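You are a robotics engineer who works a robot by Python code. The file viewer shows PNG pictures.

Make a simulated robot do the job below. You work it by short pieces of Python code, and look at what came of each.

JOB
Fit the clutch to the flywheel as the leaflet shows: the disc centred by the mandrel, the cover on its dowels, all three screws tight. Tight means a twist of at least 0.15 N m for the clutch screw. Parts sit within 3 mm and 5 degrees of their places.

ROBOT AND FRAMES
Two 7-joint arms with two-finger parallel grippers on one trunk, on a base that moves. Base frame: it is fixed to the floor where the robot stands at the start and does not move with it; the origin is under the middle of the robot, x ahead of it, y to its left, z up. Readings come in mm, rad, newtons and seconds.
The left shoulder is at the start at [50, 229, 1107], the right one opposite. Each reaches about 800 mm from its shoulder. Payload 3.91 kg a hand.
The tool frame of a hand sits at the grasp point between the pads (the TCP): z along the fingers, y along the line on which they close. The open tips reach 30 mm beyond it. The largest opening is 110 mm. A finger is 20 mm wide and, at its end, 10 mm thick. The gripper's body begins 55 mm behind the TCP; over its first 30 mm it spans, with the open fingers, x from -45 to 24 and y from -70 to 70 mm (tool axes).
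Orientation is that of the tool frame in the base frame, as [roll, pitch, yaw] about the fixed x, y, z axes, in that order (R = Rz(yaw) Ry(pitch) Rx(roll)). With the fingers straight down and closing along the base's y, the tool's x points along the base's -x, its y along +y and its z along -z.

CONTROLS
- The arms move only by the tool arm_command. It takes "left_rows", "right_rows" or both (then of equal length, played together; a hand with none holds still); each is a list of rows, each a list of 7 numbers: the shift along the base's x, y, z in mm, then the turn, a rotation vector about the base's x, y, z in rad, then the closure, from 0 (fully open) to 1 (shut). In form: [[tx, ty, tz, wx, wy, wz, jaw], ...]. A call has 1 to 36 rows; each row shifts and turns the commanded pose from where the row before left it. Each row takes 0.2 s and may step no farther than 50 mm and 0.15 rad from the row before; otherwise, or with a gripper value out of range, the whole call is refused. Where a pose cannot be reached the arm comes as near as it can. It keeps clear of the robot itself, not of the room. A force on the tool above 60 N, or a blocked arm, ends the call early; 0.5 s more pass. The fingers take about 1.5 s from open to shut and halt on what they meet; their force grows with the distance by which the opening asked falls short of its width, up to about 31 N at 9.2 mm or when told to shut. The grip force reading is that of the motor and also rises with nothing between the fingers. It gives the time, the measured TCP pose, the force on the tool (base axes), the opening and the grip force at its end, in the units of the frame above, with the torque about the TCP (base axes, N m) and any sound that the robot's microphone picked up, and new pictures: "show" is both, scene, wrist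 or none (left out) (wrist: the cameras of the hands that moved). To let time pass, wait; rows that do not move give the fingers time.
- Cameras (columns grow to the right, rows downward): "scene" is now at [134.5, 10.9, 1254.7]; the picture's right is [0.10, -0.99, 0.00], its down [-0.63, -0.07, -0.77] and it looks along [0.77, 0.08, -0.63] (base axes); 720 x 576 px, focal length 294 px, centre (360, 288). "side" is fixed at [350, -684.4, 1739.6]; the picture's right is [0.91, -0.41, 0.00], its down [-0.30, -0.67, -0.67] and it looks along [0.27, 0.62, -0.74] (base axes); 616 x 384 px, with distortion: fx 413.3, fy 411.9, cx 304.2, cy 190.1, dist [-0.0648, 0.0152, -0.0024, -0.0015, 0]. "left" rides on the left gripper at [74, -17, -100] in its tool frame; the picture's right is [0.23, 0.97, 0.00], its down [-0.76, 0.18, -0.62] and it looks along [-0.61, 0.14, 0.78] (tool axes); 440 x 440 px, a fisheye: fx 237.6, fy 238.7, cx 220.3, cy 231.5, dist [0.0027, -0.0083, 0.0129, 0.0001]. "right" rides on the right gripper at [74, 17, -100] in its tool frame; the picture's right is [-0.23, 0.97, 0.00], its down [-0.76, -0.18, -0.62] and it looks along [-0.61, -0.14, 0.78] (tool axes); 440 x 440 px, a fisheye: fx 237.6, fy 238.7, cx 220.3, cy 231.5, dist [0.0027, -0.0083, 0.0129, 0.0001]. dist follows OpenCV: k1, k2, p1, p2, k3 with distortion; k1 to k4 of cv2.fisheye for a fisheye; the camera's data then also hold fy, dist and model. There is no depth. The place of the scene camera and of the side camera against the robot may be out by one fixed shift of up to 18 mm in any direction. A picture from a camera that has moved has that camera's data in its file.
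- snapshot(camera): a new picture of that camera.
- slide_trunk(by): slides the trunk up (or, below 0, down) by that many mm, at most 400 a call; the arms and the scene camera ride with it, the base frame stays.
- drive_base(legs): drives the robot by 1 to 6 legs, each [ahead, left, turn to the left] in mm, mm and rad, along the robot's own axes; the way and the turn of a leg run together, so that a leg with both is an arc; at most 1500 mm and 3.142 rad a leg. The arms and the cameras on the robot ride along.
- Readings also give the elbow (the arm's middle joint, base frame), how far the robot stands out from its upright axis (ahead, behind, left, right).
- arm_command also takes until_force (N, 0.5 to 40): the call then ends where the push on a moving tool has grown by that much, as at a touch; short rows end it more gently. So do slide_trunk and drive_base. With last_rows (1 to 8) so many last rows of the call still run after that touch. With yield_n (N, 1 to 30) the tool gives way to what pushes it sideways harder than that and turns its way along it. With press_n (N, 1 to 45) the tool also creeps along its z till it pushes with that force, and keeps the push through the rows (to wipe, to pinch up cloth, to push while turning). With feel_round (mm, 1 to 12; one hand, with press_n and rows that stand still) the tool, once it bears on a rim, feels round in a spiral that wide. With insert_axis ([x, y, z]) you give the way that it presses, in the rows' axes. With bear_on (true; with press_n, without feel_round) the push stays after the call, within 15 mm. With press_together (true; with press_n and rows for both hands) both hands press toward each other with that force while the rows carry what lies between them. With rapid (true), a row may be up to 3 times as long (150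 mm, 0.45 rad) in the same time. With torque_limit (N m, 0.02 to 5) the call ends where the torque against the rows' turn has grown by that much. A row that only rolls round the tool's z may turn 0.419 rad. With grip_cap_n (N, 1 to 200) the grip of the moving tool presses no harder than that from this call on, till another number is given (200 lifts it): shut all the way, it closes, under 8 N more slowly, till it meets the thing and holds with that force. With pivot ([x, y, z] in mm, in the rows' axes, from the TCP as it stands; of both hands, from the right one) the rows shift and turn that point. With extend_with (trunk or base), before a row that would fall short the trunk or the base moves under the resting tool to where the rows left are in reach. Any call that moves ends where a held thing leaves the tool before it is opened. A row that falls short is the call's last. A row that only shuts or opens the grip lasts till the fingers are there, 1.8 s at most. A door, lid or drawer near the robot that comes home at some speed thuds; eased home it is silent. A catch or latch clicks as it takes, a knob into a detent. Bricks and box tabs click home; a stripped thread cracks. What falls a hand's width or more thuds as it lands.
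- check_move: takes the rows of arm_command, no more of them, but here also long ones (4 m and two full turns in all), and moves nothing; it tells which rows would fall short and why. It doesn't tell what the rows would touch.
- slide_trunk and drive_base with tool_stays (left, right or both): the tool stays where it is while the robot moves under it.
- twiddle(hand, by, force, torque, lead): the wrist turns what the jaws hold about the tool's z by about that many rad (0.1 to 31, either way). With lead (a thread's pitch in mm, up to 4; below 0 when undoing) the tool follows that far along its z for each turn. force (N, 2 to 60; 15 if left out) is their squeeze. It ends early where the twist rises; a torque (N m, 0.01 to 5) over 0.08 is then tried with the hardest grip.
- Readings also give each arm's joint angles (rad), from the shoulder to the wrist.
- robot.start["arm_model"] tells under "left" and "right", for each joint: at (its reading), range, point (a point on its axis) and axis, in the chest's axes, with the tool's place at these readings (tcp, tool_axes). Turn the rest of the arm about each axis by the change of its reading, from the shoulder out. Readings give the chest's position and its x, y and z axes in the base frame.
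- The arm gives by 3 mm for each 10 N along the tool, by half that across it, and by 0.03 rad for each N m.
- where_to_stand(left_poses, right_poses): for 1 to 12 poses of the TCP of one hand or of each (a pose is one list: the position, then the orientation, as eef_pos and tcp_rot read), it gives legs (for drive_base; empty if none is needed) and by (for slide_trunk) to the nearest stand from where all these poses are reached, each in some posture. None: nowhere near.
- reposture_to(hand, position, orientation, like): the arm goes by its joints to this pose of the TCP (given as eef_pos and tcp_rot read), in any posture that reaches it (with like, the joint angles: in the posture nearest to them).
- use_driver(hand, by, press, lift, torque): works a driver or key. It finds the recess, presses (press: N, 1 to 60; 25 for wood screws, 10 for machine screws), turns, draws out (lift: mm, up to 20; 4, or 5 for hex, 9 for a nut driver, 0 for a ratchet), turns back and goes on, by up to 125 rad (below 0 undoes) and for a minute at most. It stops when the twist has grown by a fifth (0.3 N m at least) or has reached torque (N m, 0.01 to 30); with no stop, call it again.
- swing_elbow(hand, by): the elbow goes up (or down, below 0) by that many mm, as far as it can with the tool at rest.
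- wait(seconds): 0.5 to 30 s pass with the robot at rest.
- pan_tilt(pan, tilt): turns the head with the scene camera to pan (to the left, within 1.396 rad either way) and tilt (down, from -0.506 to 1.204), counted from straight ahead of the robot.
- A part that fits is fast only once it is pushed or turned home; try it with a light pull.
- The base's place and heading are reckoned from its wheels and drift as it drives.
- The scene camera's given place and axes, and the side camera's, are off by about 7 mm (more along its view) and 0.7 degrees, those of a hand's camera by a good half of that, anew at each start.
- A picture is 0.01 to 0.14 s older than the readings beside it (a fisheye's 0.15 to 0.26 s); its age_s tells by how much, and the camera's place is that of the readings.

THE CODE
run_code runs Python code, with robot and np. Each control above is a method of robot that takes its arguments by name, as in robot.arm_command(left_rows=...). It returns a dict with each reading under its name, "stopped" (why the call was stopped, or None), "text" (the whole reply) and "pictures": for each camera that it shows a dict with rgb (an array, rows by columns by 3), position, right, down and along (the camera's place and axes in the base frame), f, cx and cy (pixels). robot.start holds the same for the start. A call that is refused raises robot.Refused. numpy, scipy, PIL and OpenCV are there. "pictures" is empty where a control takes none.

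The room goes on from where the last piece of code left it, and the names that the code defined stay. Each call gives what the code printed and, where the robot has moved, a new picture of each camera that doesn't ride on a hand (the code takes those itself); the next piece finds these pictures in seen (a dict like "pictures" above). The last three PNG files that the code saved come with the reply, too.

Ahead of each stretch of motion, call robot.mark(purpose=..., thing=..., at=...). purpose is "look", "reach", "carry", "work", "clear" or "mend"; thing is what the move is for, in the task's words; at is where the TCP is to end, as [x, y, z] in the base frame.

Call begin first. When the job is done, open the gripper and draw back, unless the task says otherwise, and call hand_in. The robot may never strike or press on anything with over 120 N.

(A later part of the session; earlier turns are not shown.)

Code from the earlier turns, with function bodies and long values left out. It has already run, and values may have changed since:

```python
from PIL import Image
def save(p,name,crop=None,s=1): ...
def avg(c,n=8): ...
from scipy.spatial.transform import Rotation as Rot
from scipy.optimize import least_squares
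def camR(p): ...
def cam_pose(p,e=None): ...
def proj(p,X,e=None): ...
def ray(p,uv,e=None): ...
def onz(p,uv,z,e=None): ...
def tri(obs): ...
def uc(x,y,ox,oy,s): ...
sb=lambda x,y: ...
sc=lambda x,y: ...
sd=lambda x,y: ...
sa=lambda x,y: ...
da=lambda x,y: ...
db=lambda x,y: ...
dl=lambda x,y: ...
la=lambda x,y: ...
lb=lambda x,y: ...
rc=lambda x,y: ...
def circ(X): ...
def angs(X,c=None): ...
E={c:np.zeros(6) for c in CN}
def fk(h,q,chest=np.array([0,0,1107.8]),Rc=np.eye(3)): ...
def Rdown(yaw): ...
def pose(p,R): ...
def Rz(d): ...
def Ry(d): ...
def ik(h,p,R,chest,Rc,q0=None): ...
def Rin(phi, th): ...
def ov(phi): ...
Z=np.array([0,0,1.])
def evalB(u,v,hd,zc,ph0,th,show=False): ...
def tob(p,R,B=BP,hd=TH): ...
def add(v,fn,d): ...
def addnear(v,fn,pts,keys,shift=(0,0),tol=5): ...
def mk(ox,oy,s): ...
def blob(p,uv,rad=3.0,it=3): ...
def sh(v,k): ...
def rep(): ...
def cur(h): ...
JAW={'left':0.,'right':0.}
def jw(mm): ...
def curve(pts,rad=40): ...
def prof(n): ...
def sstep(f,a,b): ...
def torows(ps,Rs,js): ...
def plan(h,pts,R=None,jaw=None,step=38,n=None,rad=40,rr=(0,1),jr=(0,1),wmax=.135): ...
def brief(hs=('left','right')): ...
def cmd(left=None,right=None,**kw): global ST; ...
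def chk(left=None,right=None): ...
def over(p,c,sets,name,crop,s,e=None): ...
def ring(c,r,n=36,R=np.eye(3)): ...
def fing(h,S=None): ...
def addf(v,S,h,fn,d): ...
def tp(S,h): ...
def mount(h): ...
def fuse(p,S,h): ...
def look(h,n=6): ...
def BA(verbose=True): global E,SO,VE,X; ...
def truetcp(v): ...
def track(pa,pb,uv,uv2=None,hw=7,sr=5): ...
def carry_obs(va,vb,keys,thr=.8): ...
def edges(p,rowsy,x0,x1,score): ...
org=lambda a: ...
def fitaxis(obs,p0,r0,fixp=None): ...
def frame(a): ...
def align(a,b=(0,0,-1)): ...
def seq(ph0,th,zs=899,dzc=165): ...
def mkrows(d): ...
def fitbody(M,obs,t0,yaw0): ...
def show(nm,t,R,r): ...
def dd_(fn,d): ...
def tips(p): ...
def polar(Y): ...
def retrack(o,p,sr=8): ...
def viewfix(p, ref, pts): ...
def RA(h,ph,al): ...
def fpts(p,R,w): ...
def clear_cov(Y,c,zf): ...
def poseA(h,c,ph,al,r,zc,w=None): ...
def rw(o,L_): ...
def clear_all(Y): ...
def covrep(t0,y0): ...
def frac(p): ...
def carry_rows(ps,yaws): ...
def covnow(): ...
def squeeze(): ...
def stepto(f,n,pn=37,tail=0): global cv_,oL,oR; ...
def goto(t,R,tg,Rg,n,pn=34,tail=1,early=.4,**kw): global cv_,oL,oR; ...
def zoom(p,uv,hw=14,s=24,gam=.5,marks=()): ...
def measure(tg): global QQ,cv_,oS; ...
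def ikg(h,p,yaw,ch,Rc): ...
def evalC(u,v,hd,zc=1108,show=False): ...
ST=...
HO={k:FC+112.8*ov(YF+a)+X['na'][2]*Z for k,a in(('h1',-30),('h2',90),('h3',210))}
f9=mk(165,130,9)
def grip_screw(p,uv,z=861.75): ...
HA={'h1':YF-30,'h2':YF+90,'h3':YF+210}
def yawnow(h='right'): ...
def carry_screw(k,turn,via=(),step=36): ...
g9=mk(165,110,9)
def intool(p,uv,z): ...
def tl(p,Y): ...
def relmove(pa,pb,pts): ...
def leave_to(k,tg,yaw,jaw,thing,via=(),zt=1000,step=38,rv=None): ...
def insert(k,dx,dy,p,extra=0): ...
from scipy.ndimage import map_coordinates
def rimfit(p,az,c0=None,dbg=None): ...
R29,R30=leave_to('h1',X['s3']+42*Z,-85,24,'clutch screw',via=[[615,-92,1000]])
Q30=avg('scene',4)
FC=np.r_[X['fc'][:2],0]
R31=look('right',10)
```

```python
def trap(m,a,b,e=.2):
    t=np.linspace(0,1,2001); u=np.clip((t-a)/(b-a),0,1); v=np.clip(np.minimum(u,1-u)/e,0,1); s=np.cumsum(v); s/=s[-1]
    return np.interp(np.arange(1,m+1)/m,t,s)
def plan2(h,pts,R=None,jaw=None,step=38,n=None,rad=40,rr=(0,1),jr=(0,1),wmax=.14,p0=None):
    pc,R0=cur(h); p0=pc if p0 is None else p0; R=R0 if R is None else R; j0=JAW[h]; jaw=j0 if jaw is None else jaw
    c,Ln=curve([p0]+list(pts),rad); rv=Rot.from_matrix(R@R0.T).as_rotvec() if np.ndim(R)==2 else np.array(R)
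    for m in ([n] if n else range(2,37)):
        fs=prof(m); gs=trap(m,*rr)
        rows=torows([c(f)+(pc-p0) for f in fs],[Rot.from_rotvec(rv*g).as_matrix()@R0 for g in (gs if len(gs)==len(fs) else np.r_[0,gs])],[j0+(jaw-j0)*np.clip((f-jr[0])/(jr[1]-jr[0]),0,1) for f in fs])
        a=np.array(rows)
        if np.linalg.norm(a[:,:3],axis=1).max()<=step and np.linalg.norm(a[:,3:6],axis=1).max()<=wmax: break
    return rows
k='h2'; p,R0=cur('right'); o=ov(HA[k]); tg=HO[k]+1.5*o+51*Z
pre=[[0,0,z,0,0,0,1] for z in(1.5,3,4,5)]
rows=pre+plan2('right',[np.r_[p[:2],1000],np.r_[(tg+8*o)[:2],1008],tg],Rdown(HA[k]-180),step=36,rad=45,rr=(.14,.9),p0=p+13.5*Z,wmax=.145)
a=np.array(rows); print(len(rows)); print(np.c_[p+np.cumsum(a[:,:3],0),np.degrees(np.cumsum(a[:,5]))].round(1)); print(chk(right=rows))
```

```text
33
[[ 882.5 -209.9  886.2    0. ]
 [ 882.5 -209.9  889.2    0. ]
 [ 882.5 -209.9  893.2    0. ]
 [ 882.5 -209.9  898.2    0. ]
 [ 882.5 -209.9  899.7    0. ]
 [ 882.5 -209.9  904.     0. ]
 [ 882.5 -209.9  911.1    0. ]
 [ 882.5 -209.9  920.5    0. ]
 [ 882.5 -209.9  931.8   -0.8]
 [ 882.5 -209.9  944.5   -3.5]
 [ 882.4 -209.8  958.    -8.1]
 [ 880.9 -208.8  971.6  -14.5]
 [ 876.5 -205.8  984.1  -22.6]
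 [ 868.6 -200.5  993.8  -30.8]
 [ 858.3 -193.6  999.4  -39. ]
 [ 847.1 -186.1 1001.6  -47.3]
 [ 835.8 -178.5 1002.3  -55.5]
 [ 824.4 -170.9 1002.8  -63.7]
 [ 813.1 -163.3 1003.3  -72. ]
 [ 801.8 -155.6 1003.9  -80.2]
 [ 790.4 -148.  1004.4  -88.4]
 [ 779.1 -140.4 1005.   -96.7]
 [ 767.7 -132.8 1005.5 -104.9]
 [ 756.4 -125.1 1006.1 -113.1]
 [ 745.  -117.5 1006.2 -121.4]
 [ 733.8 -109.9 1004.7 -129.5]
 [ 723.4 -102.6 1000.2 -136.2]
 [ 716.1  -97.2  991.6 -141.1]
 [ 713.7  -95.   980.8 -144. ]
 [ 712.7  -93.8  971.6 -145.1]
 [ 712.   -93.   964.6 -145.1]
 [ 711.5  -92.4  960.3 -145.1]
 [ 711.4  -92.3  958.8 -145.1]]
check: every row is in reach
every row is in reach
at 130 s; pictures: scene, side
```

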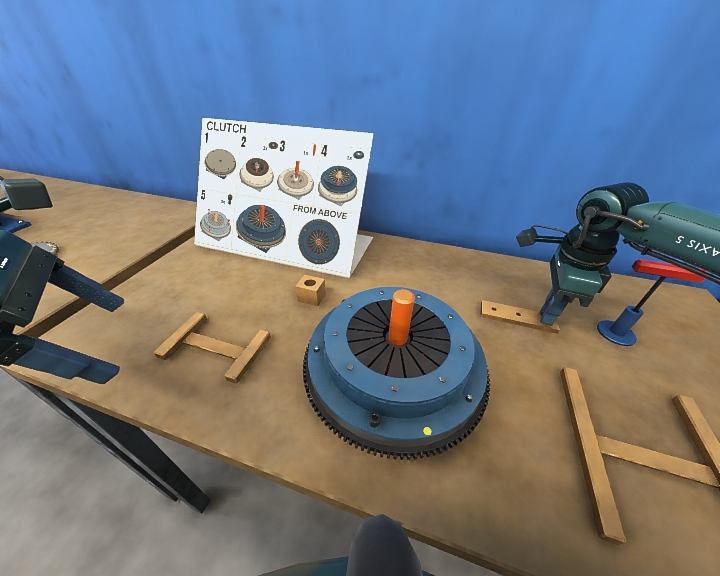

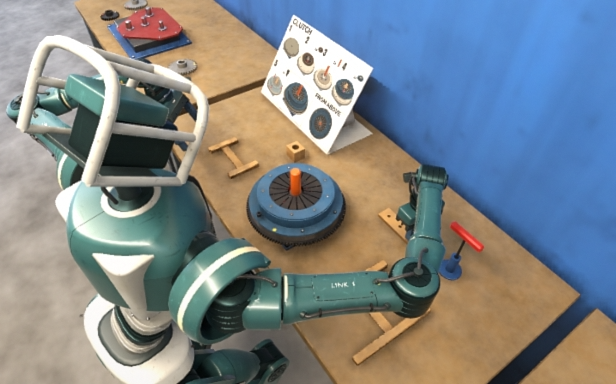

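```python
robot.mark(purpose='carry',thing='clutch screw',at=list(map(float,tg)))
cmd(right=rows)
p=look('right'); P3=p
over(p,'right',[ring(HO[k],4.5,18),ring(p['tcp']-22*Z,6.5,18),ring(FC+937*Z,101,360)],'a.png',(165,110,285,230),9)
print(rimfit(p,HA[k]))
Image.fromarray(zoom(p,g9(503,800),hw=30,s=18,gam=.45,marks=[g9(503,863)])).save('b.png')
```

```text
t 136.6 stopped: None chest [249.3, -139.3, 1106.6]
right [713.1, -92.0, 956.3] [3.138, -0.004, -0.871] F [0.3, 1.0, -0.2] M [-0.01, 0.0, 0.0] w 12.2 g 31.0 q [1.684, 0.641, -1.587, 1.805, -1.471, 1.606, 2.424]
  > right joints allow a turn about the tool's z of: [0.524, -5.411]
(array([638.14,  -4.12, 907.99]), np.float64(0.6021777530776008), array([-2.81,  0.58, 48.72]))
at 137 s; pictures: scene, side, a.png, b.png
```

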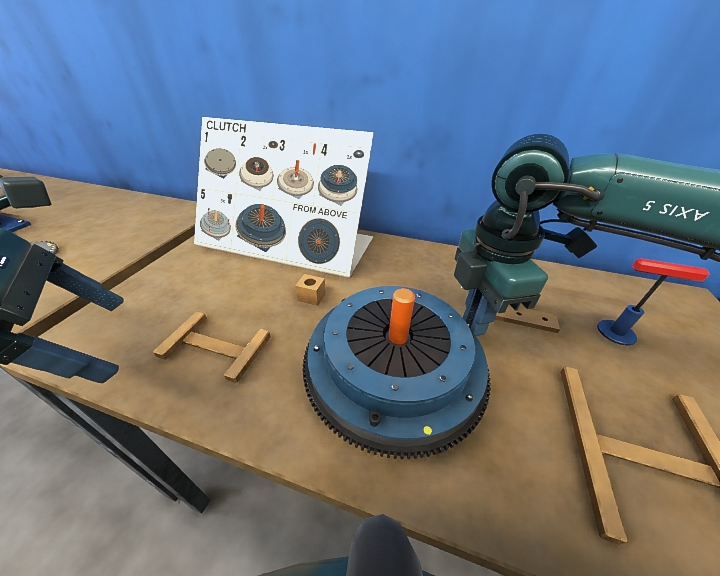

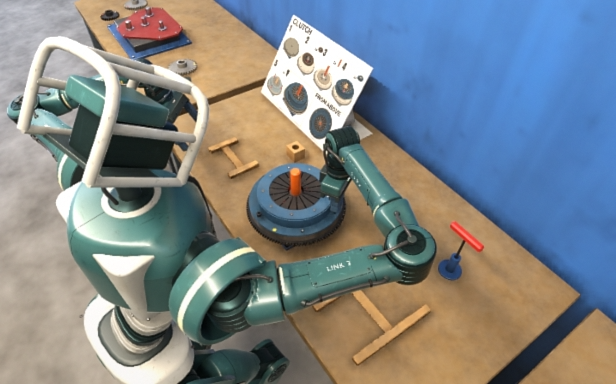

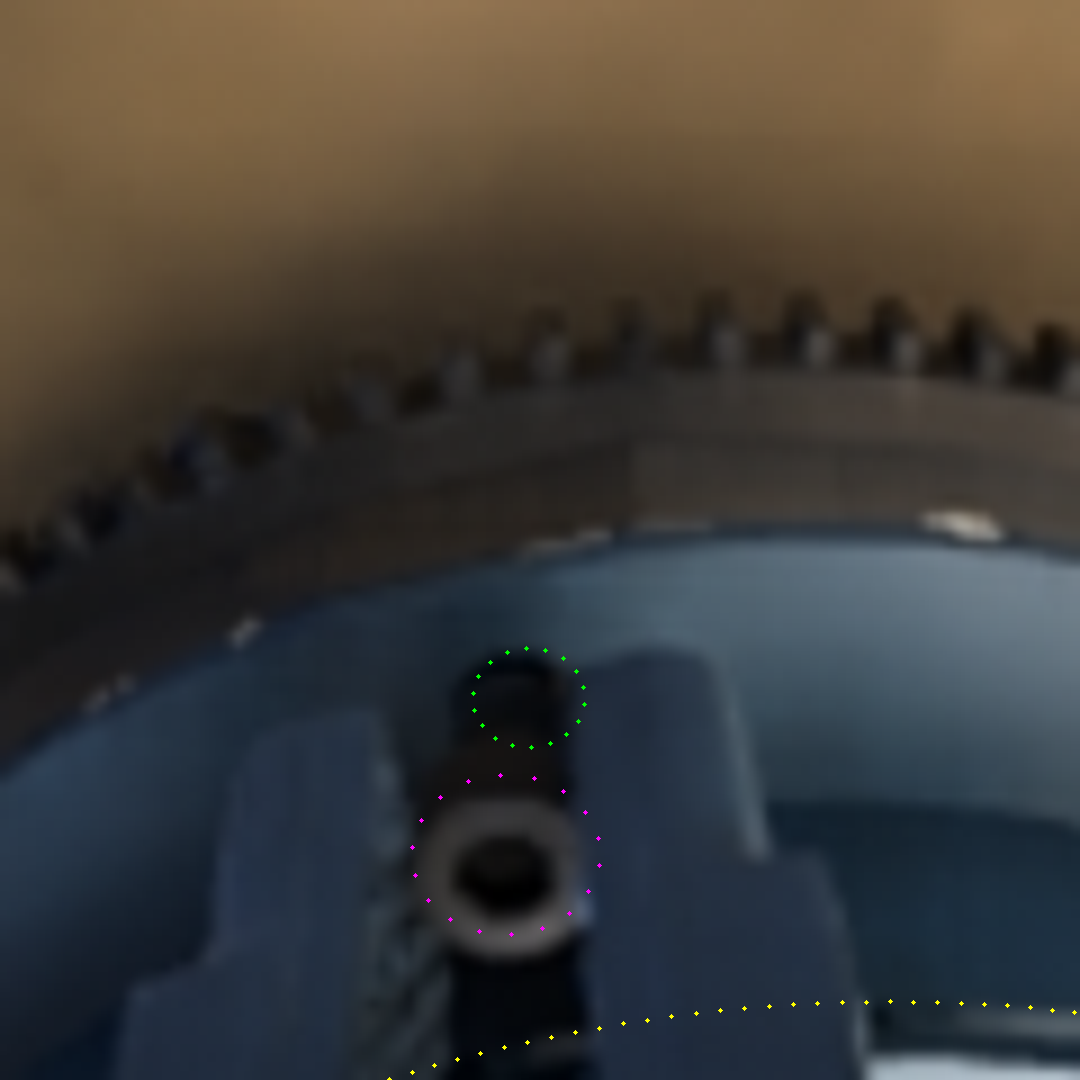

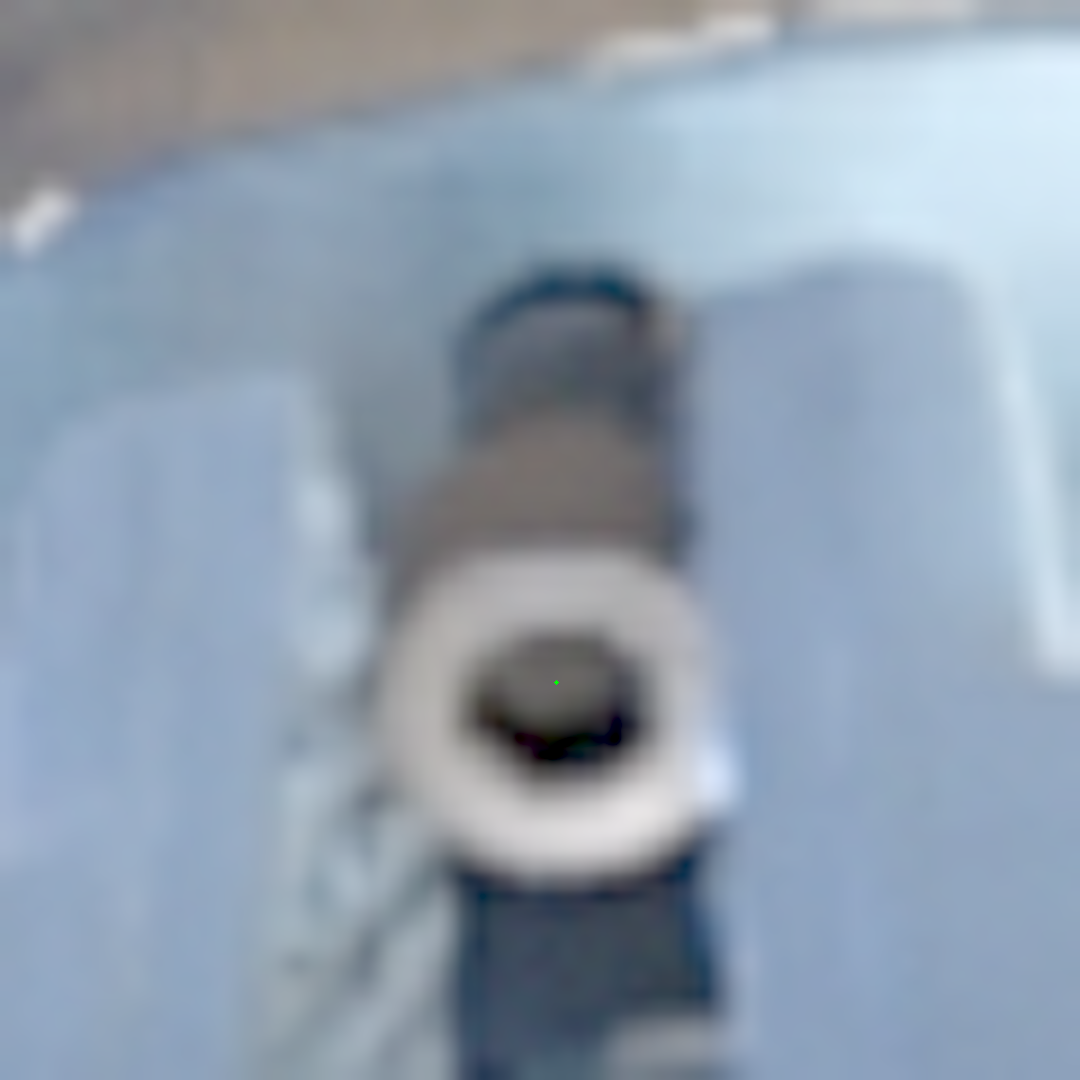

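```python
q=insert('h2',-2.2,0.65,p,extra=48.7-49.5); print(rimfit(q,HA['h2']))
```

```text
t 140.1 stopped: stopped in row 14 (right hand): the force on the tool changed by as much as was asked; the commanded pose now lies on the row's line, as far along as the tool got chest [249.3, -139.3, 1106.6]
right [711.6, -90.9, 941.1] [3.138, -0.004, -0.871] F [0.3, 0.2, 0.4] M [0.05, -0.04, -0.03] w 12.1 g 31.2 q [1.656, 0.637, -1.599, 1.813, -1.501, 1.58, 2.435]
  > right joints allow a turn about the tool's z of: [0.524, -5.411]
  > stopped in row 14 (right hand): the force on the tool changed by as much as was asked; the commanded pose now lies on the row's line, as far along as the tool got
went down 15.199999999999932
(array([638.42,  -4.34, 909.63]), np.float64(0.6254307205808491), array([-0.02, -0.04, 31.91]))
at 140 s; pictures: scene, side, a.png
```

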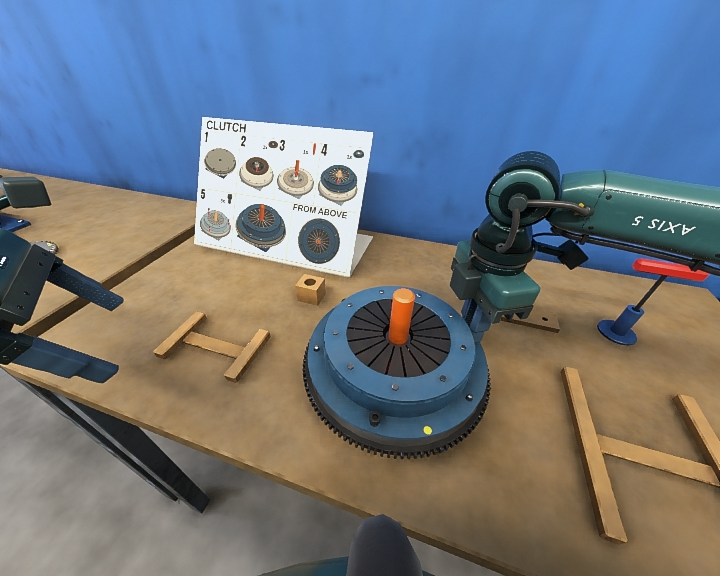

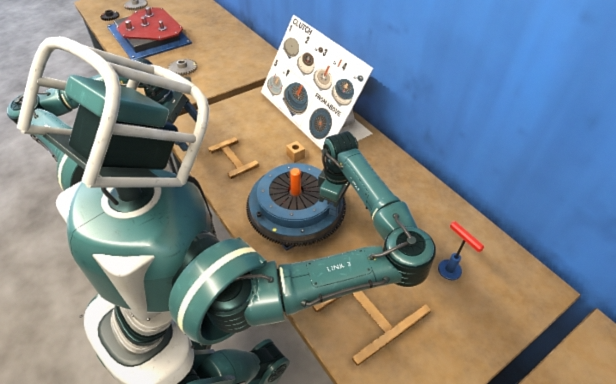

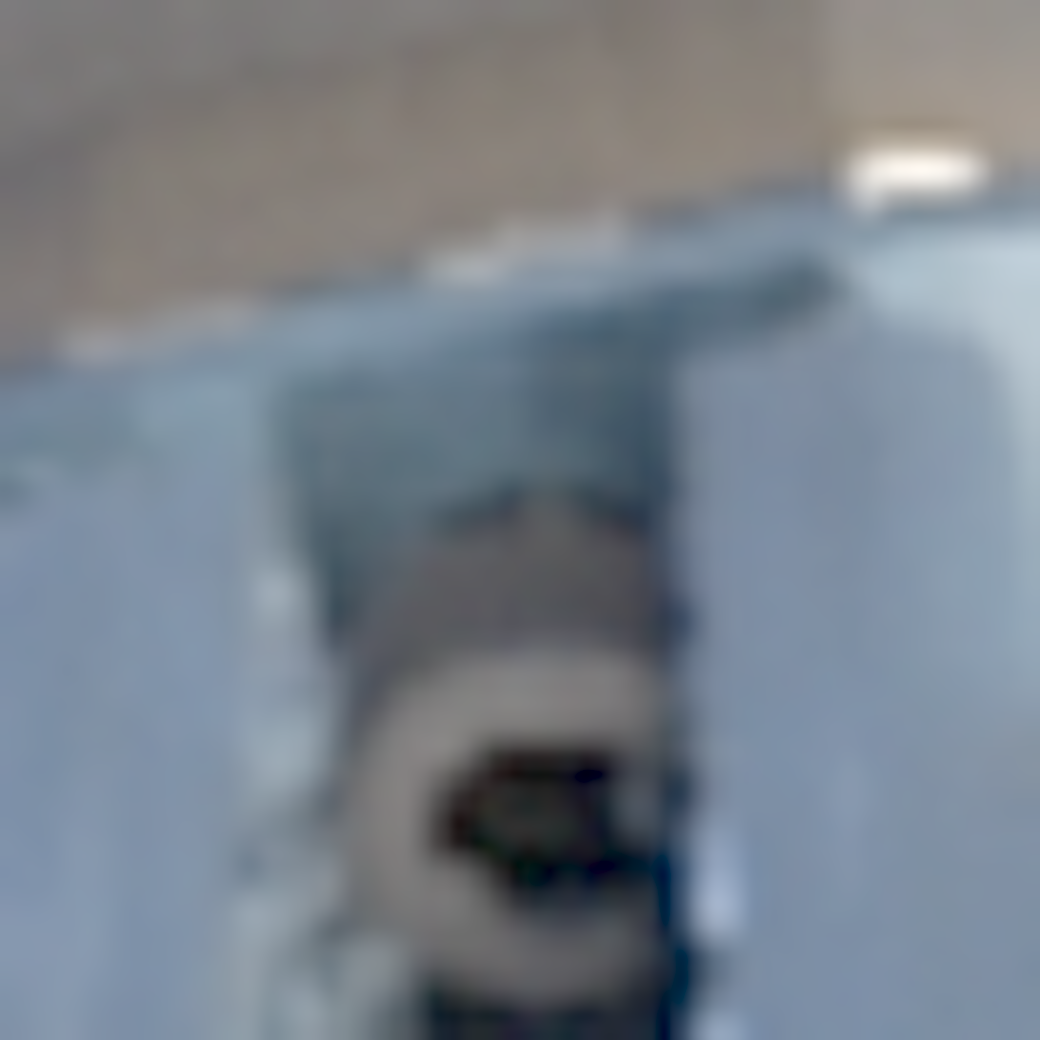

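```python
sc=avg('scene',16); sd=avg('side',16)
kc=(X['kl']+X['kr'])/2
print(kc,X['kh'])
for nm,pp,cam,hw,s in(('a.png',sc,'scene',64,8),('b.png',sd,'side',36,14)):
    uv=proj(pp,(kc+X['kh'])/2-15*Z,E[cam])[0]; print(uv)
    Image.fromarray(zoom(pp,uv,hw=hw,s=s,gam=.7,marks=[proj(pp,np.array([X['kl'],X['kr'],X['kh'],kc]),E[cam])])).save(nm)
lp=look('left',4); save(lp,'c.png',None,2)
```

```text
[ 920.16 -330.32  983.9 ] [ 920.78 -329.73  900.36]
[646.22 296.9 ]
[458.84 249.74]
at 140 s; pictures: a.png, b.png, c.png
```

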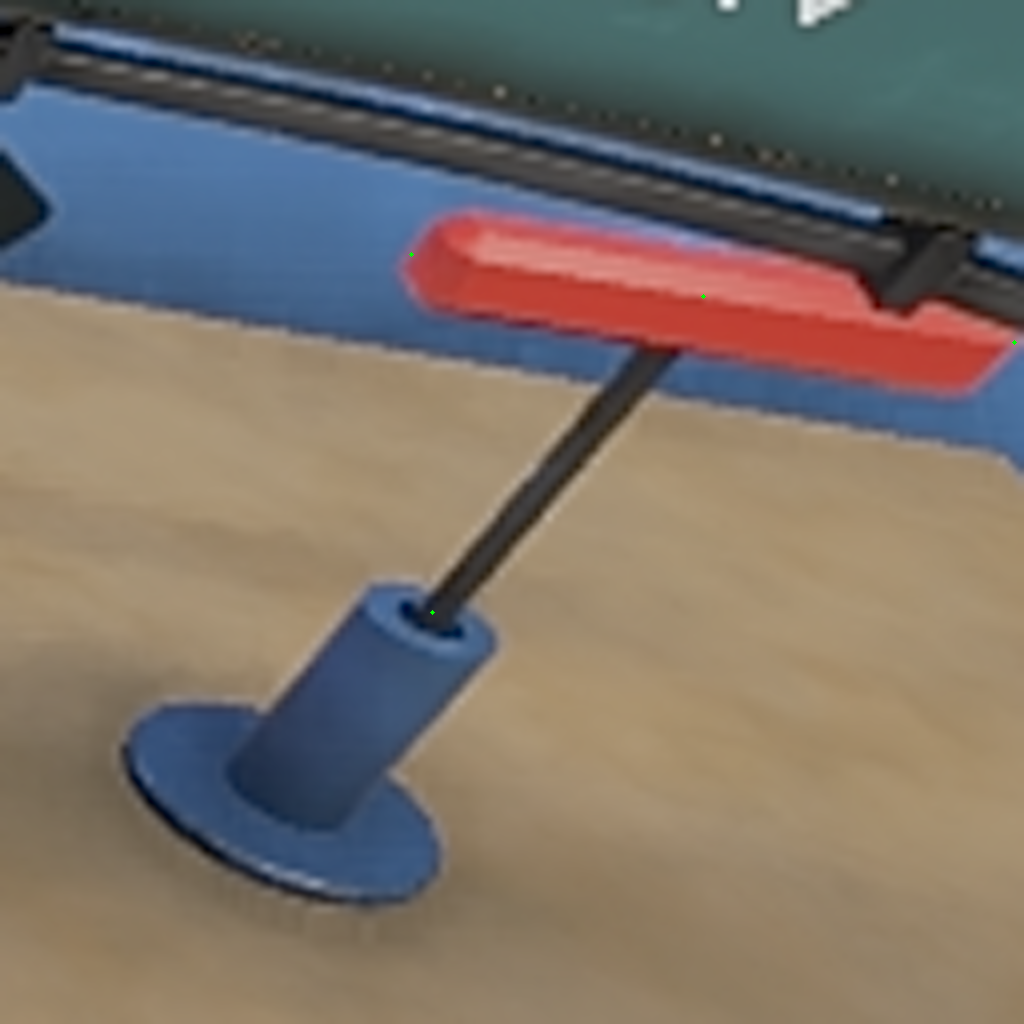

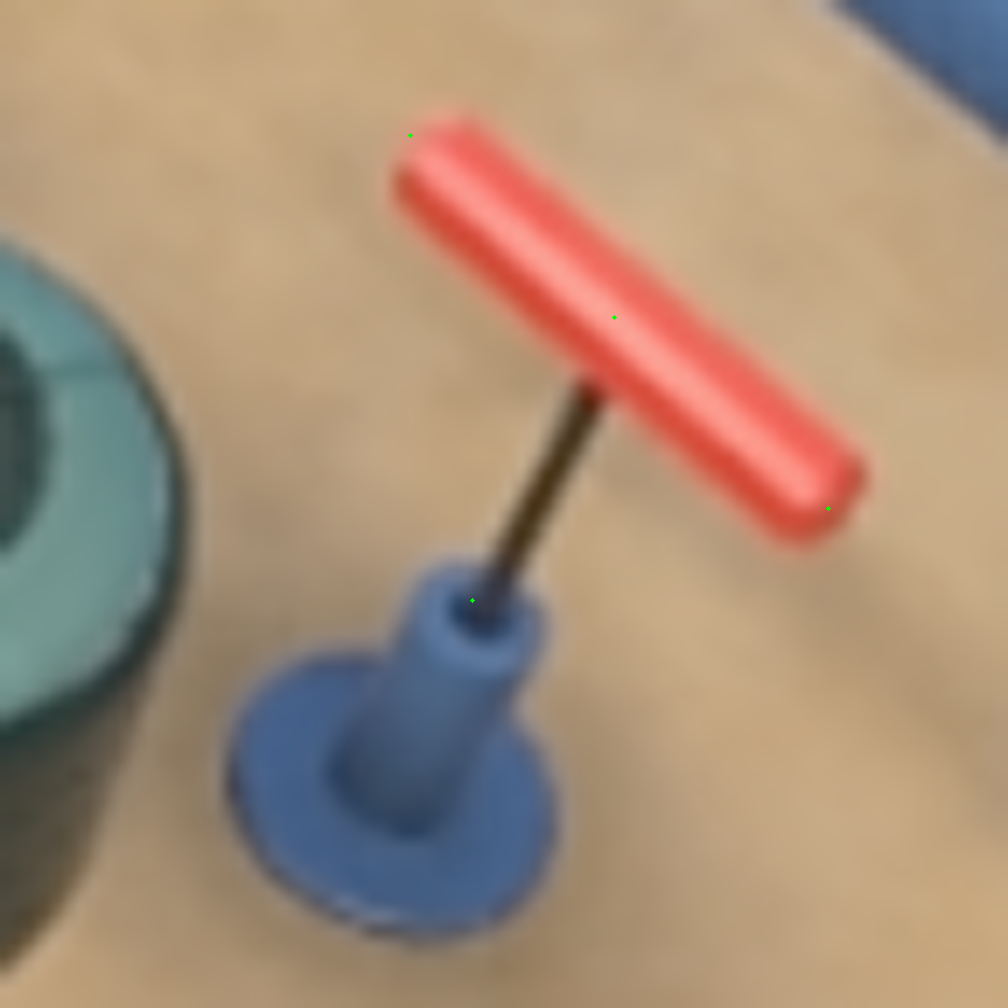

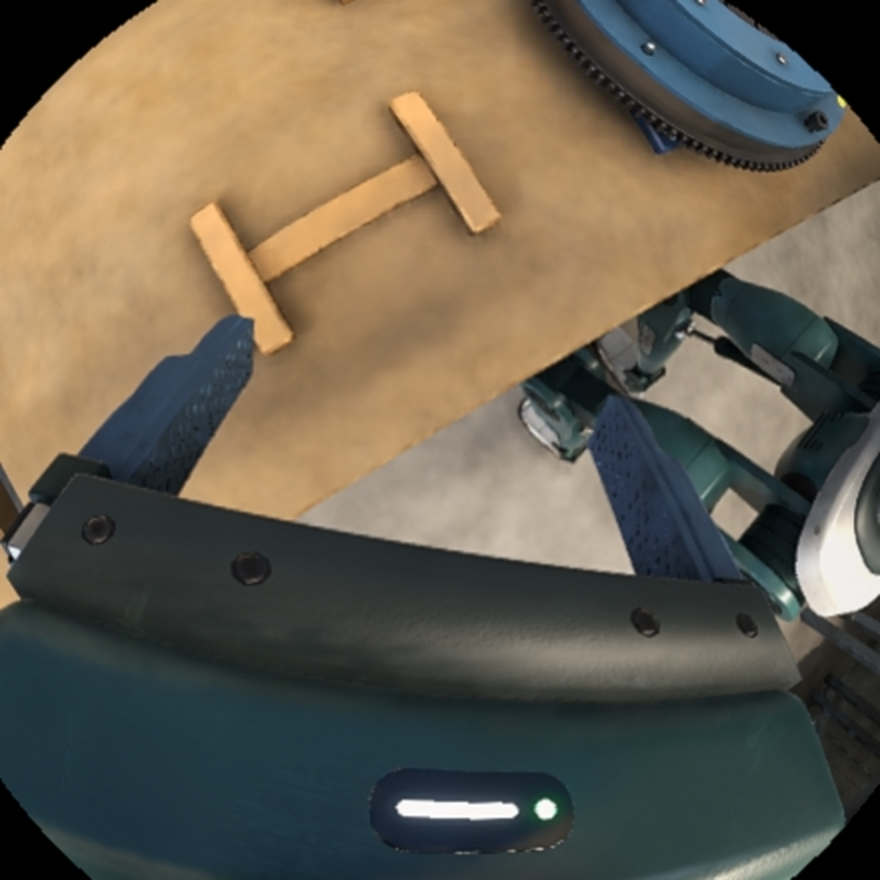

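```python
def darkline(p,a,b,hw=4,n=20,sign=1,chan=None):
    im=p['rgb'].astype(float); g=im.mean(2) if chan is None else chan(im); a=np.array(a,float); b=np.array(b,float); t=(b-a)/np.linalg.norm(b-a); nn=np.array([-t[1],t[0]]); out=[]
    ss=np.linspace(-hw,hw,int(8*hw)+1)
    for f in np.linspace(0,1,n):
        c=a+f*(b-a)
        for it in range(2):
            uv=c+ss[:,None]*nn; v=map_coordinates(g,[uv[:,1]-.5,uv[:,0]-.5],order=1)
            bg=np.interp(ss,[-hw,hw],[v[:3].mean(),v[-3:].mean()]); w=sign*(bg-v); w=np.clip(w/w.max(),.25,.7)-.25; c=c+nn*(w@ss)/w.sum()
        out.append(c)
    return np.array(out)
def plane(p,U,cam):
    t,d=ray(p,U,E[cam]); n=np.linalg.svd(d)[2][-1]; return t,n,np.std(d@n)*p['f']
fa=mk(646-64,296-64,8); fb=mk(458-36,249-36,14)
Ua=darkline(sc,fa(612,412),fa(468,580),hw=5); Ub=darkline(sd,fb(582,420),fb(515,548),hw=3.5)
t1,n1,s1=plane(sc,Ua,'scene'); t2,n2,s2=plane(sd,Ub,'side'); ax=np.cross(n1,n2); ax/=ax[2]; print(s1,s2,'shaft lean deg',np.degrees(ax[:2]))
for z in(900,982):
    print(np.linalg.solve(np.array([n1,n2,Z]),[n1@t1,n2@t2,z]))
# holder
print('holder top',tri([(sc,fa(431,619),E['scene']),(sd,fb(478,616),E['side'])]),'base',tri([(sc,fa(283,799),E['scene']),(sd,fb(393,792),E['side'])]))
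red=lambda im:im[...,0]-im[...,1]
Ha=darkline(sc,fa(520,272),fa(720,300),hw=11,sign=-1,chan=lambda im:np.clip(red(im),0,90)); Hb=darkline(sd,fb(480,196),fb(770,462),hw=7,sign=-1,chan=lambda im:np.clip(red(im),0,110))
t1,n1,s1=plane(sc,Ha,'scene'); t2,n2,s2=plane(sd,Hb,'side'); hx=np.cross(n1,n2); hx/=np.linalg.norm(hx); print(s1,s2,hx, np.degrees(np.arctan2(hx[1],hx[0])),np.degrees(hx[2]))
h2_=np.cross(n2,ax); h2_/=np.linalg.norm(h2_); print(h2_,np.degrees(np.arctan2(h2_[1],h2_[0])))
```

```text
0.02527421581947809 0.02002377776923793 shaft lean deg [0.13 0.07]
[ 922.61 -331.45  900.  ]
[ 922.8  -331.35  982.  ]
holder top (array([ 922.11, -331.22,  897.38]), array([0.39, 0.39])) base (array([ 922.37, -331.75,  840.46]), array([0.26, 0.26]))
0.06310079243820733 0.05532647887682738 [ 0.19 -0.98 -0.02] -78.98708831289761 -0.9921136822625214
[-0.18  0.98 -0.  ] 100.15565948208672
at 140 s; pictures: none, as the robot has not moved
```

```python
KC=np.array([922.2,-331.,982.])
print([ (n@t-n[:2]@[922.8,-331.35])/n[2] for n,t in((n1,t1),(n2,t2))])
p,_=cur('right'); o=ov(HA['h2'])
robot.mark(purpose='clear',thing='clutch screw',at=list(map(float,p)))
cmd(right=[[0,0,0,0,0,0,jw(24)]])
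Q3=look('right',8); Image.fromarray(zoom(Q3,g9(503,740),hw=26,s=20,gam=.45)).save('b.png')
tg=KC+55*Z
rows=plan2('right',[np.r_[(p+6*o)[:2],1020],np.r_[KC[:2]-30*o[:2],1056],tg],Rdown(100),jw(46),step=38,rad=50,rr=(.2,.95),jr=(.2,.8))
a=np.array(rows); print(len(rows)); print(np.c_[p+np.cumsum(a[:,:3],0),np.degrees(np.cumsum(a[:,5]))].round(1))
if 'every row' in chk(right=rows):
    robot.mark(purpose='reach',thing='hex key',at=list(map(float,tg)))
    cmd(right=rows)
K1=look('right',8); 
hb=[KC+s*46*ov(100)+w*9*ov(10) for s in np.linspace(-1,1,9) for w in(-1,1)]
over(K1,'right',[np.array(hb),ring(np.r_[KC[:2],898],12,24),ring(np.r_[KC[:2],843],32,36)],'a.png',(120,30,320,230),5)
```

```text
[np.float64(981.7049164146858), np.float64(980.4225207975477)]
t 140.6 stopped: None chest [249.3, -139.3, 1106.6]
right [710.3, -92.0, 942.2] [3.138, -0.004, -0.871] F [0.0, -0.1, 0.4] M [0.01, 0.0, 0.01] w 24.4 g 0.1 q [1.656, 0.639, -1.599, 1.819, -1.501, 1.58, 2.438]
  > left_mean force: [-0.01, 0.09, 0.37]
  > right_mean force: [0.15, 0.3, 0.14]
  > right joints allow a turn about the tool's z of: [0.524, -5.411]
13
[[ 712.2  -91.3  949.7    0. ]
 [ 713.8  -92.3  973.5    0. ]
 [ 720.7  -99.3 1005.    -0.2]
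 [ 741.1 -122.  1022.8   -1.9]
 [ 764.6 -148.7 1028.1   -5.5]
 [ 788.2 -175.4 1032.6   -9.4]
 [ 811.8 -202.2 1037.2  -13.2]
 [ 835.4 -229.  1041.7  -17.1]
 [ 859.  -255.8 1046.2  -20.9]
 [ 882.7 -282.6 1050.4  -24.8]
 [ 904.8 -307.9 1050.   -28.3]
 [ 918.8 -324.3 1040.5  -30. ]
 [ 923.5 -329.9 1035.9  -30.1]]
check: every row is in reach
t 143.6 stopped: None chest [249.4, -139.3, 1106.8]
right [922.8, -330.6, 1034.7] [-3.135, 0.005, -1.399] F [-0.1, 0.9, -1.0] M [0.0, 0.01, 0.01] w 46.0 g 0.0 q [1.806, 0.887, -1.576, 1.031, -1.531, 1.791, 1.936]
  > right joints allow a turn about the tool's z of: [1.047, -4.887]
at 144 s; pictures: scene, side, b.png, a.png
```

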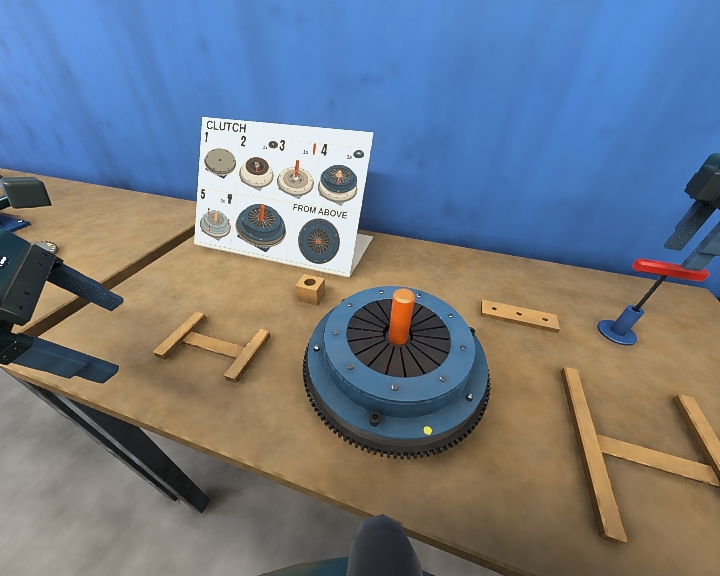

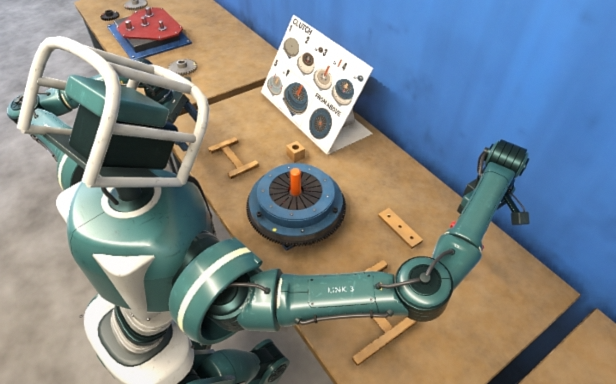

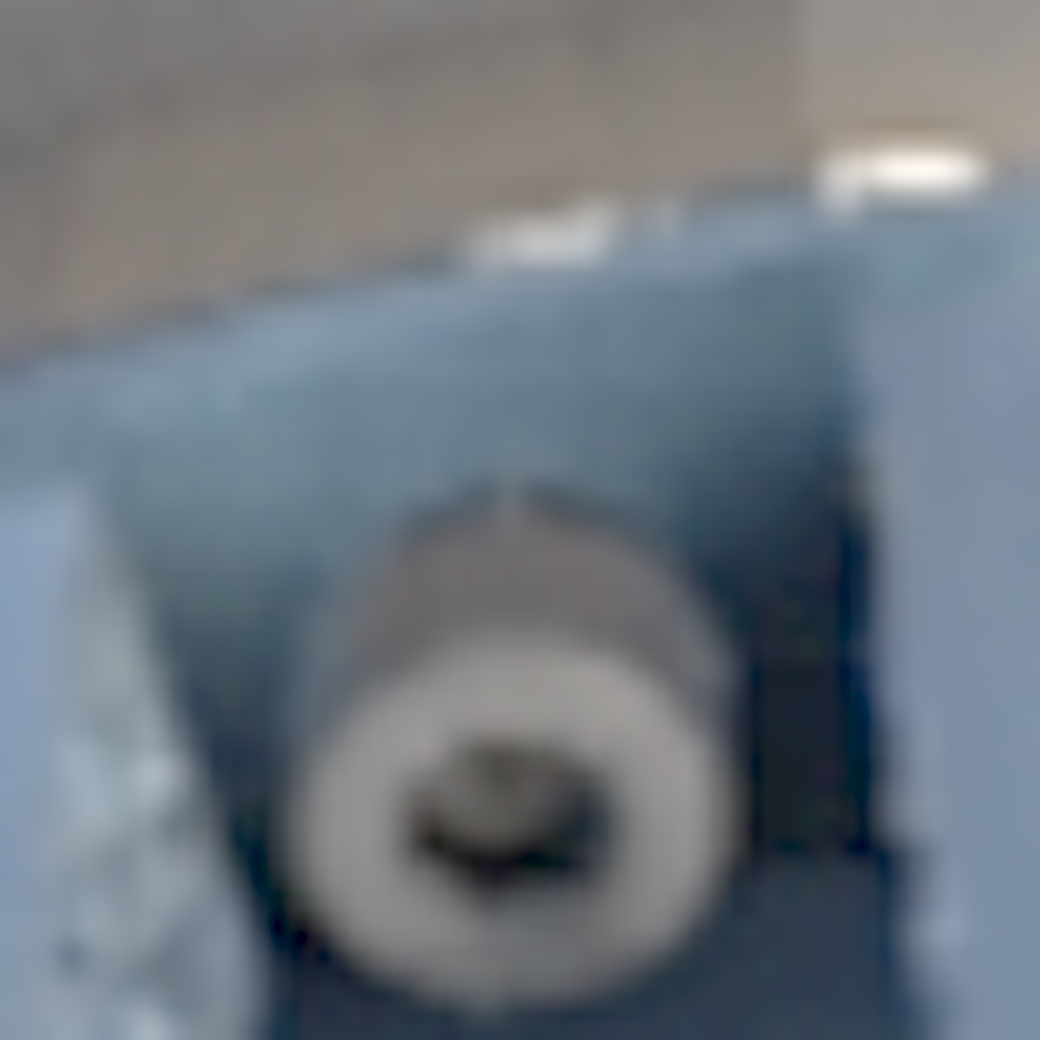

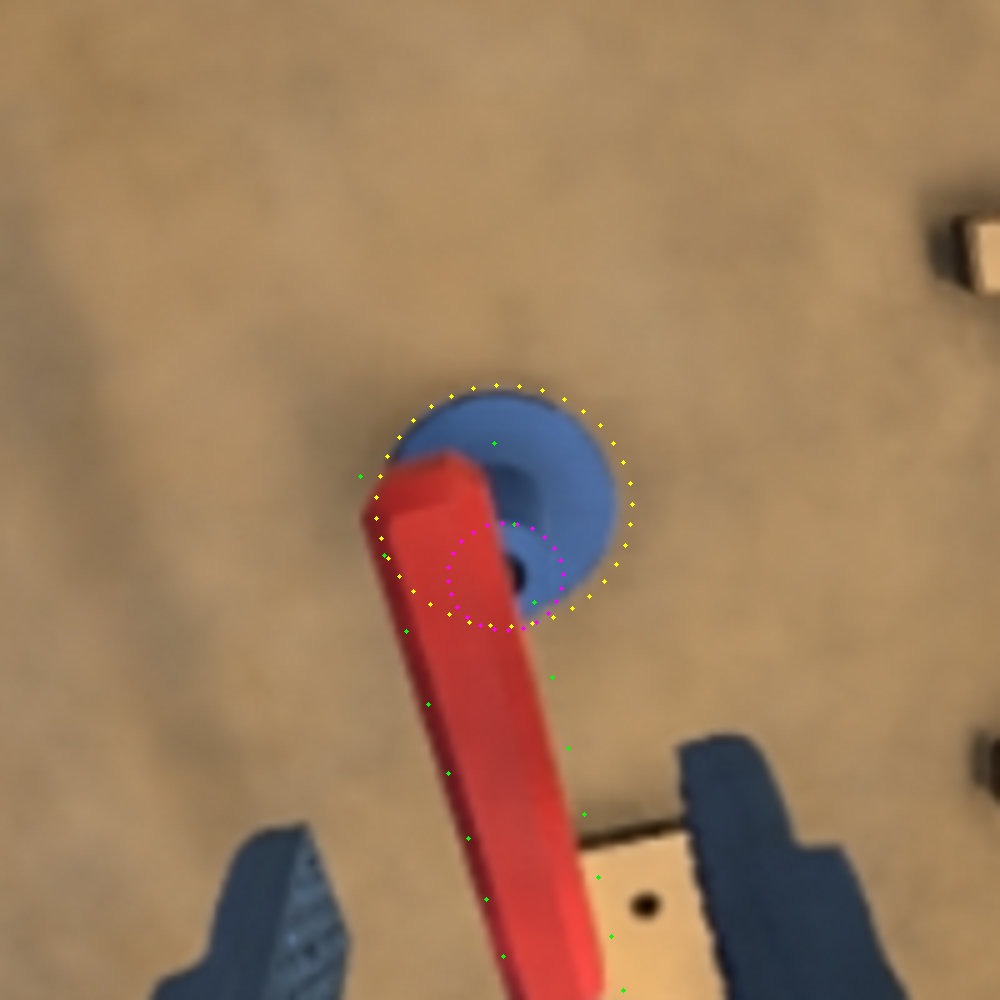

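```python
over(K1,'right',[np.array(hb),ring(np.r_[KC[:2],898],12,24),ring(np.r_[KC[:2],843],30,36)],'a.png',(150,95,320,265),6)
save(K1,'b.png',None,2)
```

```text
at 144 s; pictures: a.png, b.png
```

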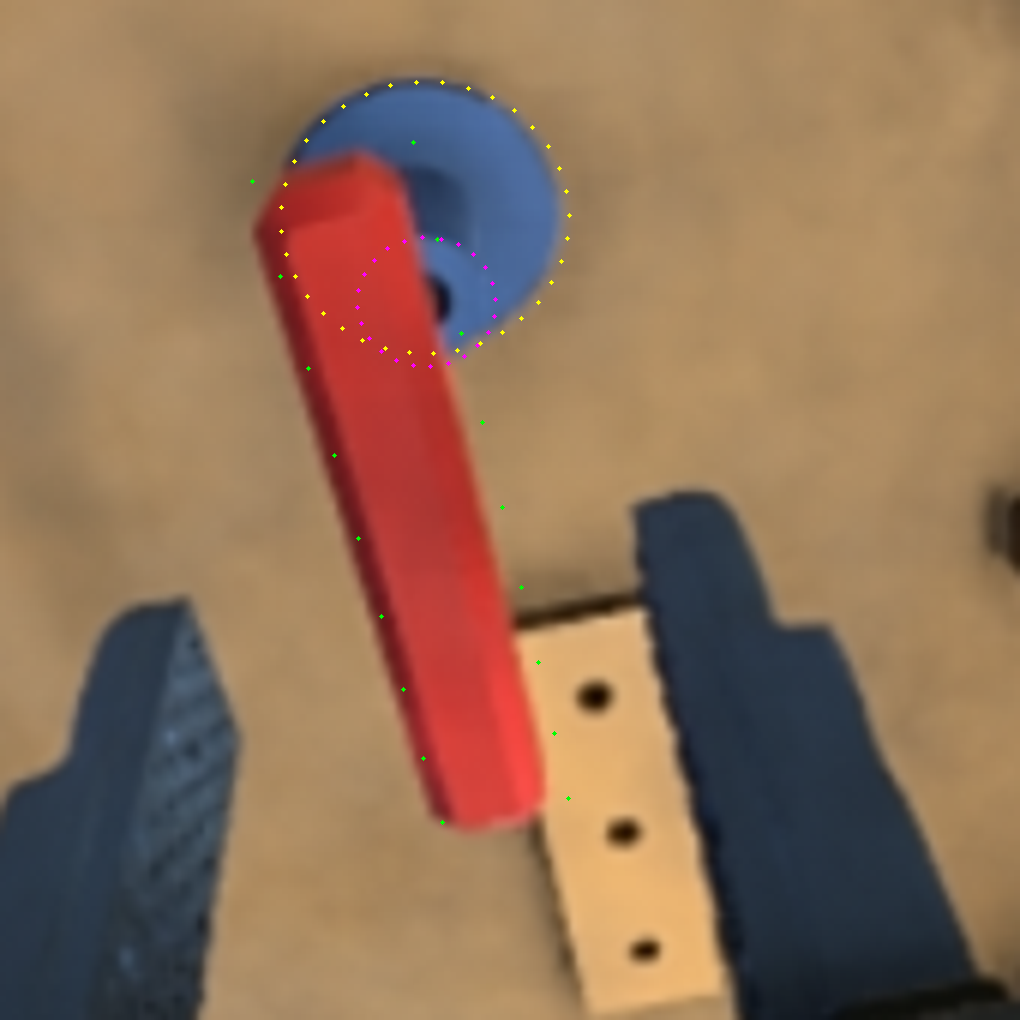

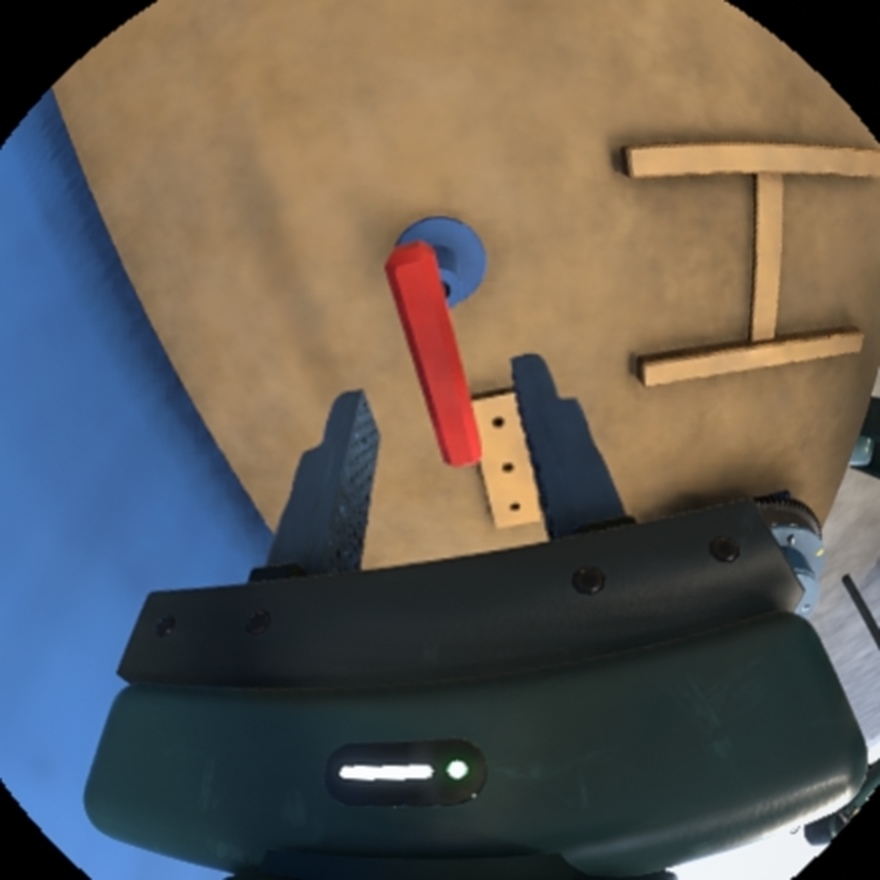

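```python
f6=mk(150,95,6)
for zt in(987,989,991):
    a=onz(K1,f6(323,222),zt,E['right'])[0]; b=onz(K1,f6(487,828),zt,E['right'])[0]; print(zt,a,b,(a+b)/2,np.linalg.norm(a-b),np.degrees(np.arctan2(*(b-a)[1::-1])))
for uv in((254,232),(338,520),(432,808),(403,185),(480,500),(546,790)):
    print(K1['R'].T@(onz(K1,f6(*uv),984,E['right'])[0]-K1['tcp']))
U=[f6(*u) for u in((290,160),(330,108),(380,83),(420,78),(470,88),(520,122),(553,175),(560,215),(548,275),(515,322),(480,343))]
for z in(841,844):
    Y=onz(K1,U,z,E['right']); s=least_squares(lambda x:np.linalg.norm(Y[:,:2]-x[:2],axis=1)-x[2],[922,-331,30]); print(z,s.x,s.fun.round(1))
```

```text
987 [ 931.37 -370.79  987.  ] [ 916.96 -286.86  987.  ] [ 924.17 -328.82  987.  ] 85.15262017215436 99.74533278326089
989 [ 931.21 -371.32  989.  ] [ 916.98 -288.51  989.  ] [ 924.1  -329.92  989.  ] 84.01876355499078 99.74533278326088
991 [ 931.04 -371.85  991.  ] [ 917.01 -290.17  991.  ] [ 924.02 -331.01  991.  ] 82.88490693782721 99.74533278326095
[41.03 -9.5  50.54]
[ 4.15 -9.79 50.73]
[-41.41  -8.79  50.95]
[42.21  7.48 50.44]
[ 2.81  7.34 50.64]
[-41.96   7.07  50.86]
841 [ 923.93 -330.57   30.48] [-0.9  0.   0.4  0.6  0.4 -0.2 -0.5 -0.5 -0.2  0.5  0.4]
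844 [ 923.88 -331.39   30.17] [-0.9  0.   0.4  0.6  0.4 -0.2 -0.5 -0.5 -0.2  0.5  0.4]
at 144 s; pictures: none, as the robot has not moved
```

```python
sc=avg('scene',12)
Image.fromarray(zoom(sc,(80,320),hw=80,s=6,gam=.5)).save('a.png')
lp=look('left',10)
Image.fromarray(zoom(lp,(80,220),hw=75,s=6,gam=.5)).save('b.png')
Image.fromarray(zoom(lp,(340,250),hw=75,s=6,gam=.5)).save('c.png')
```

```text
at 144 s; pictures: a.png, b.png, c.png
```

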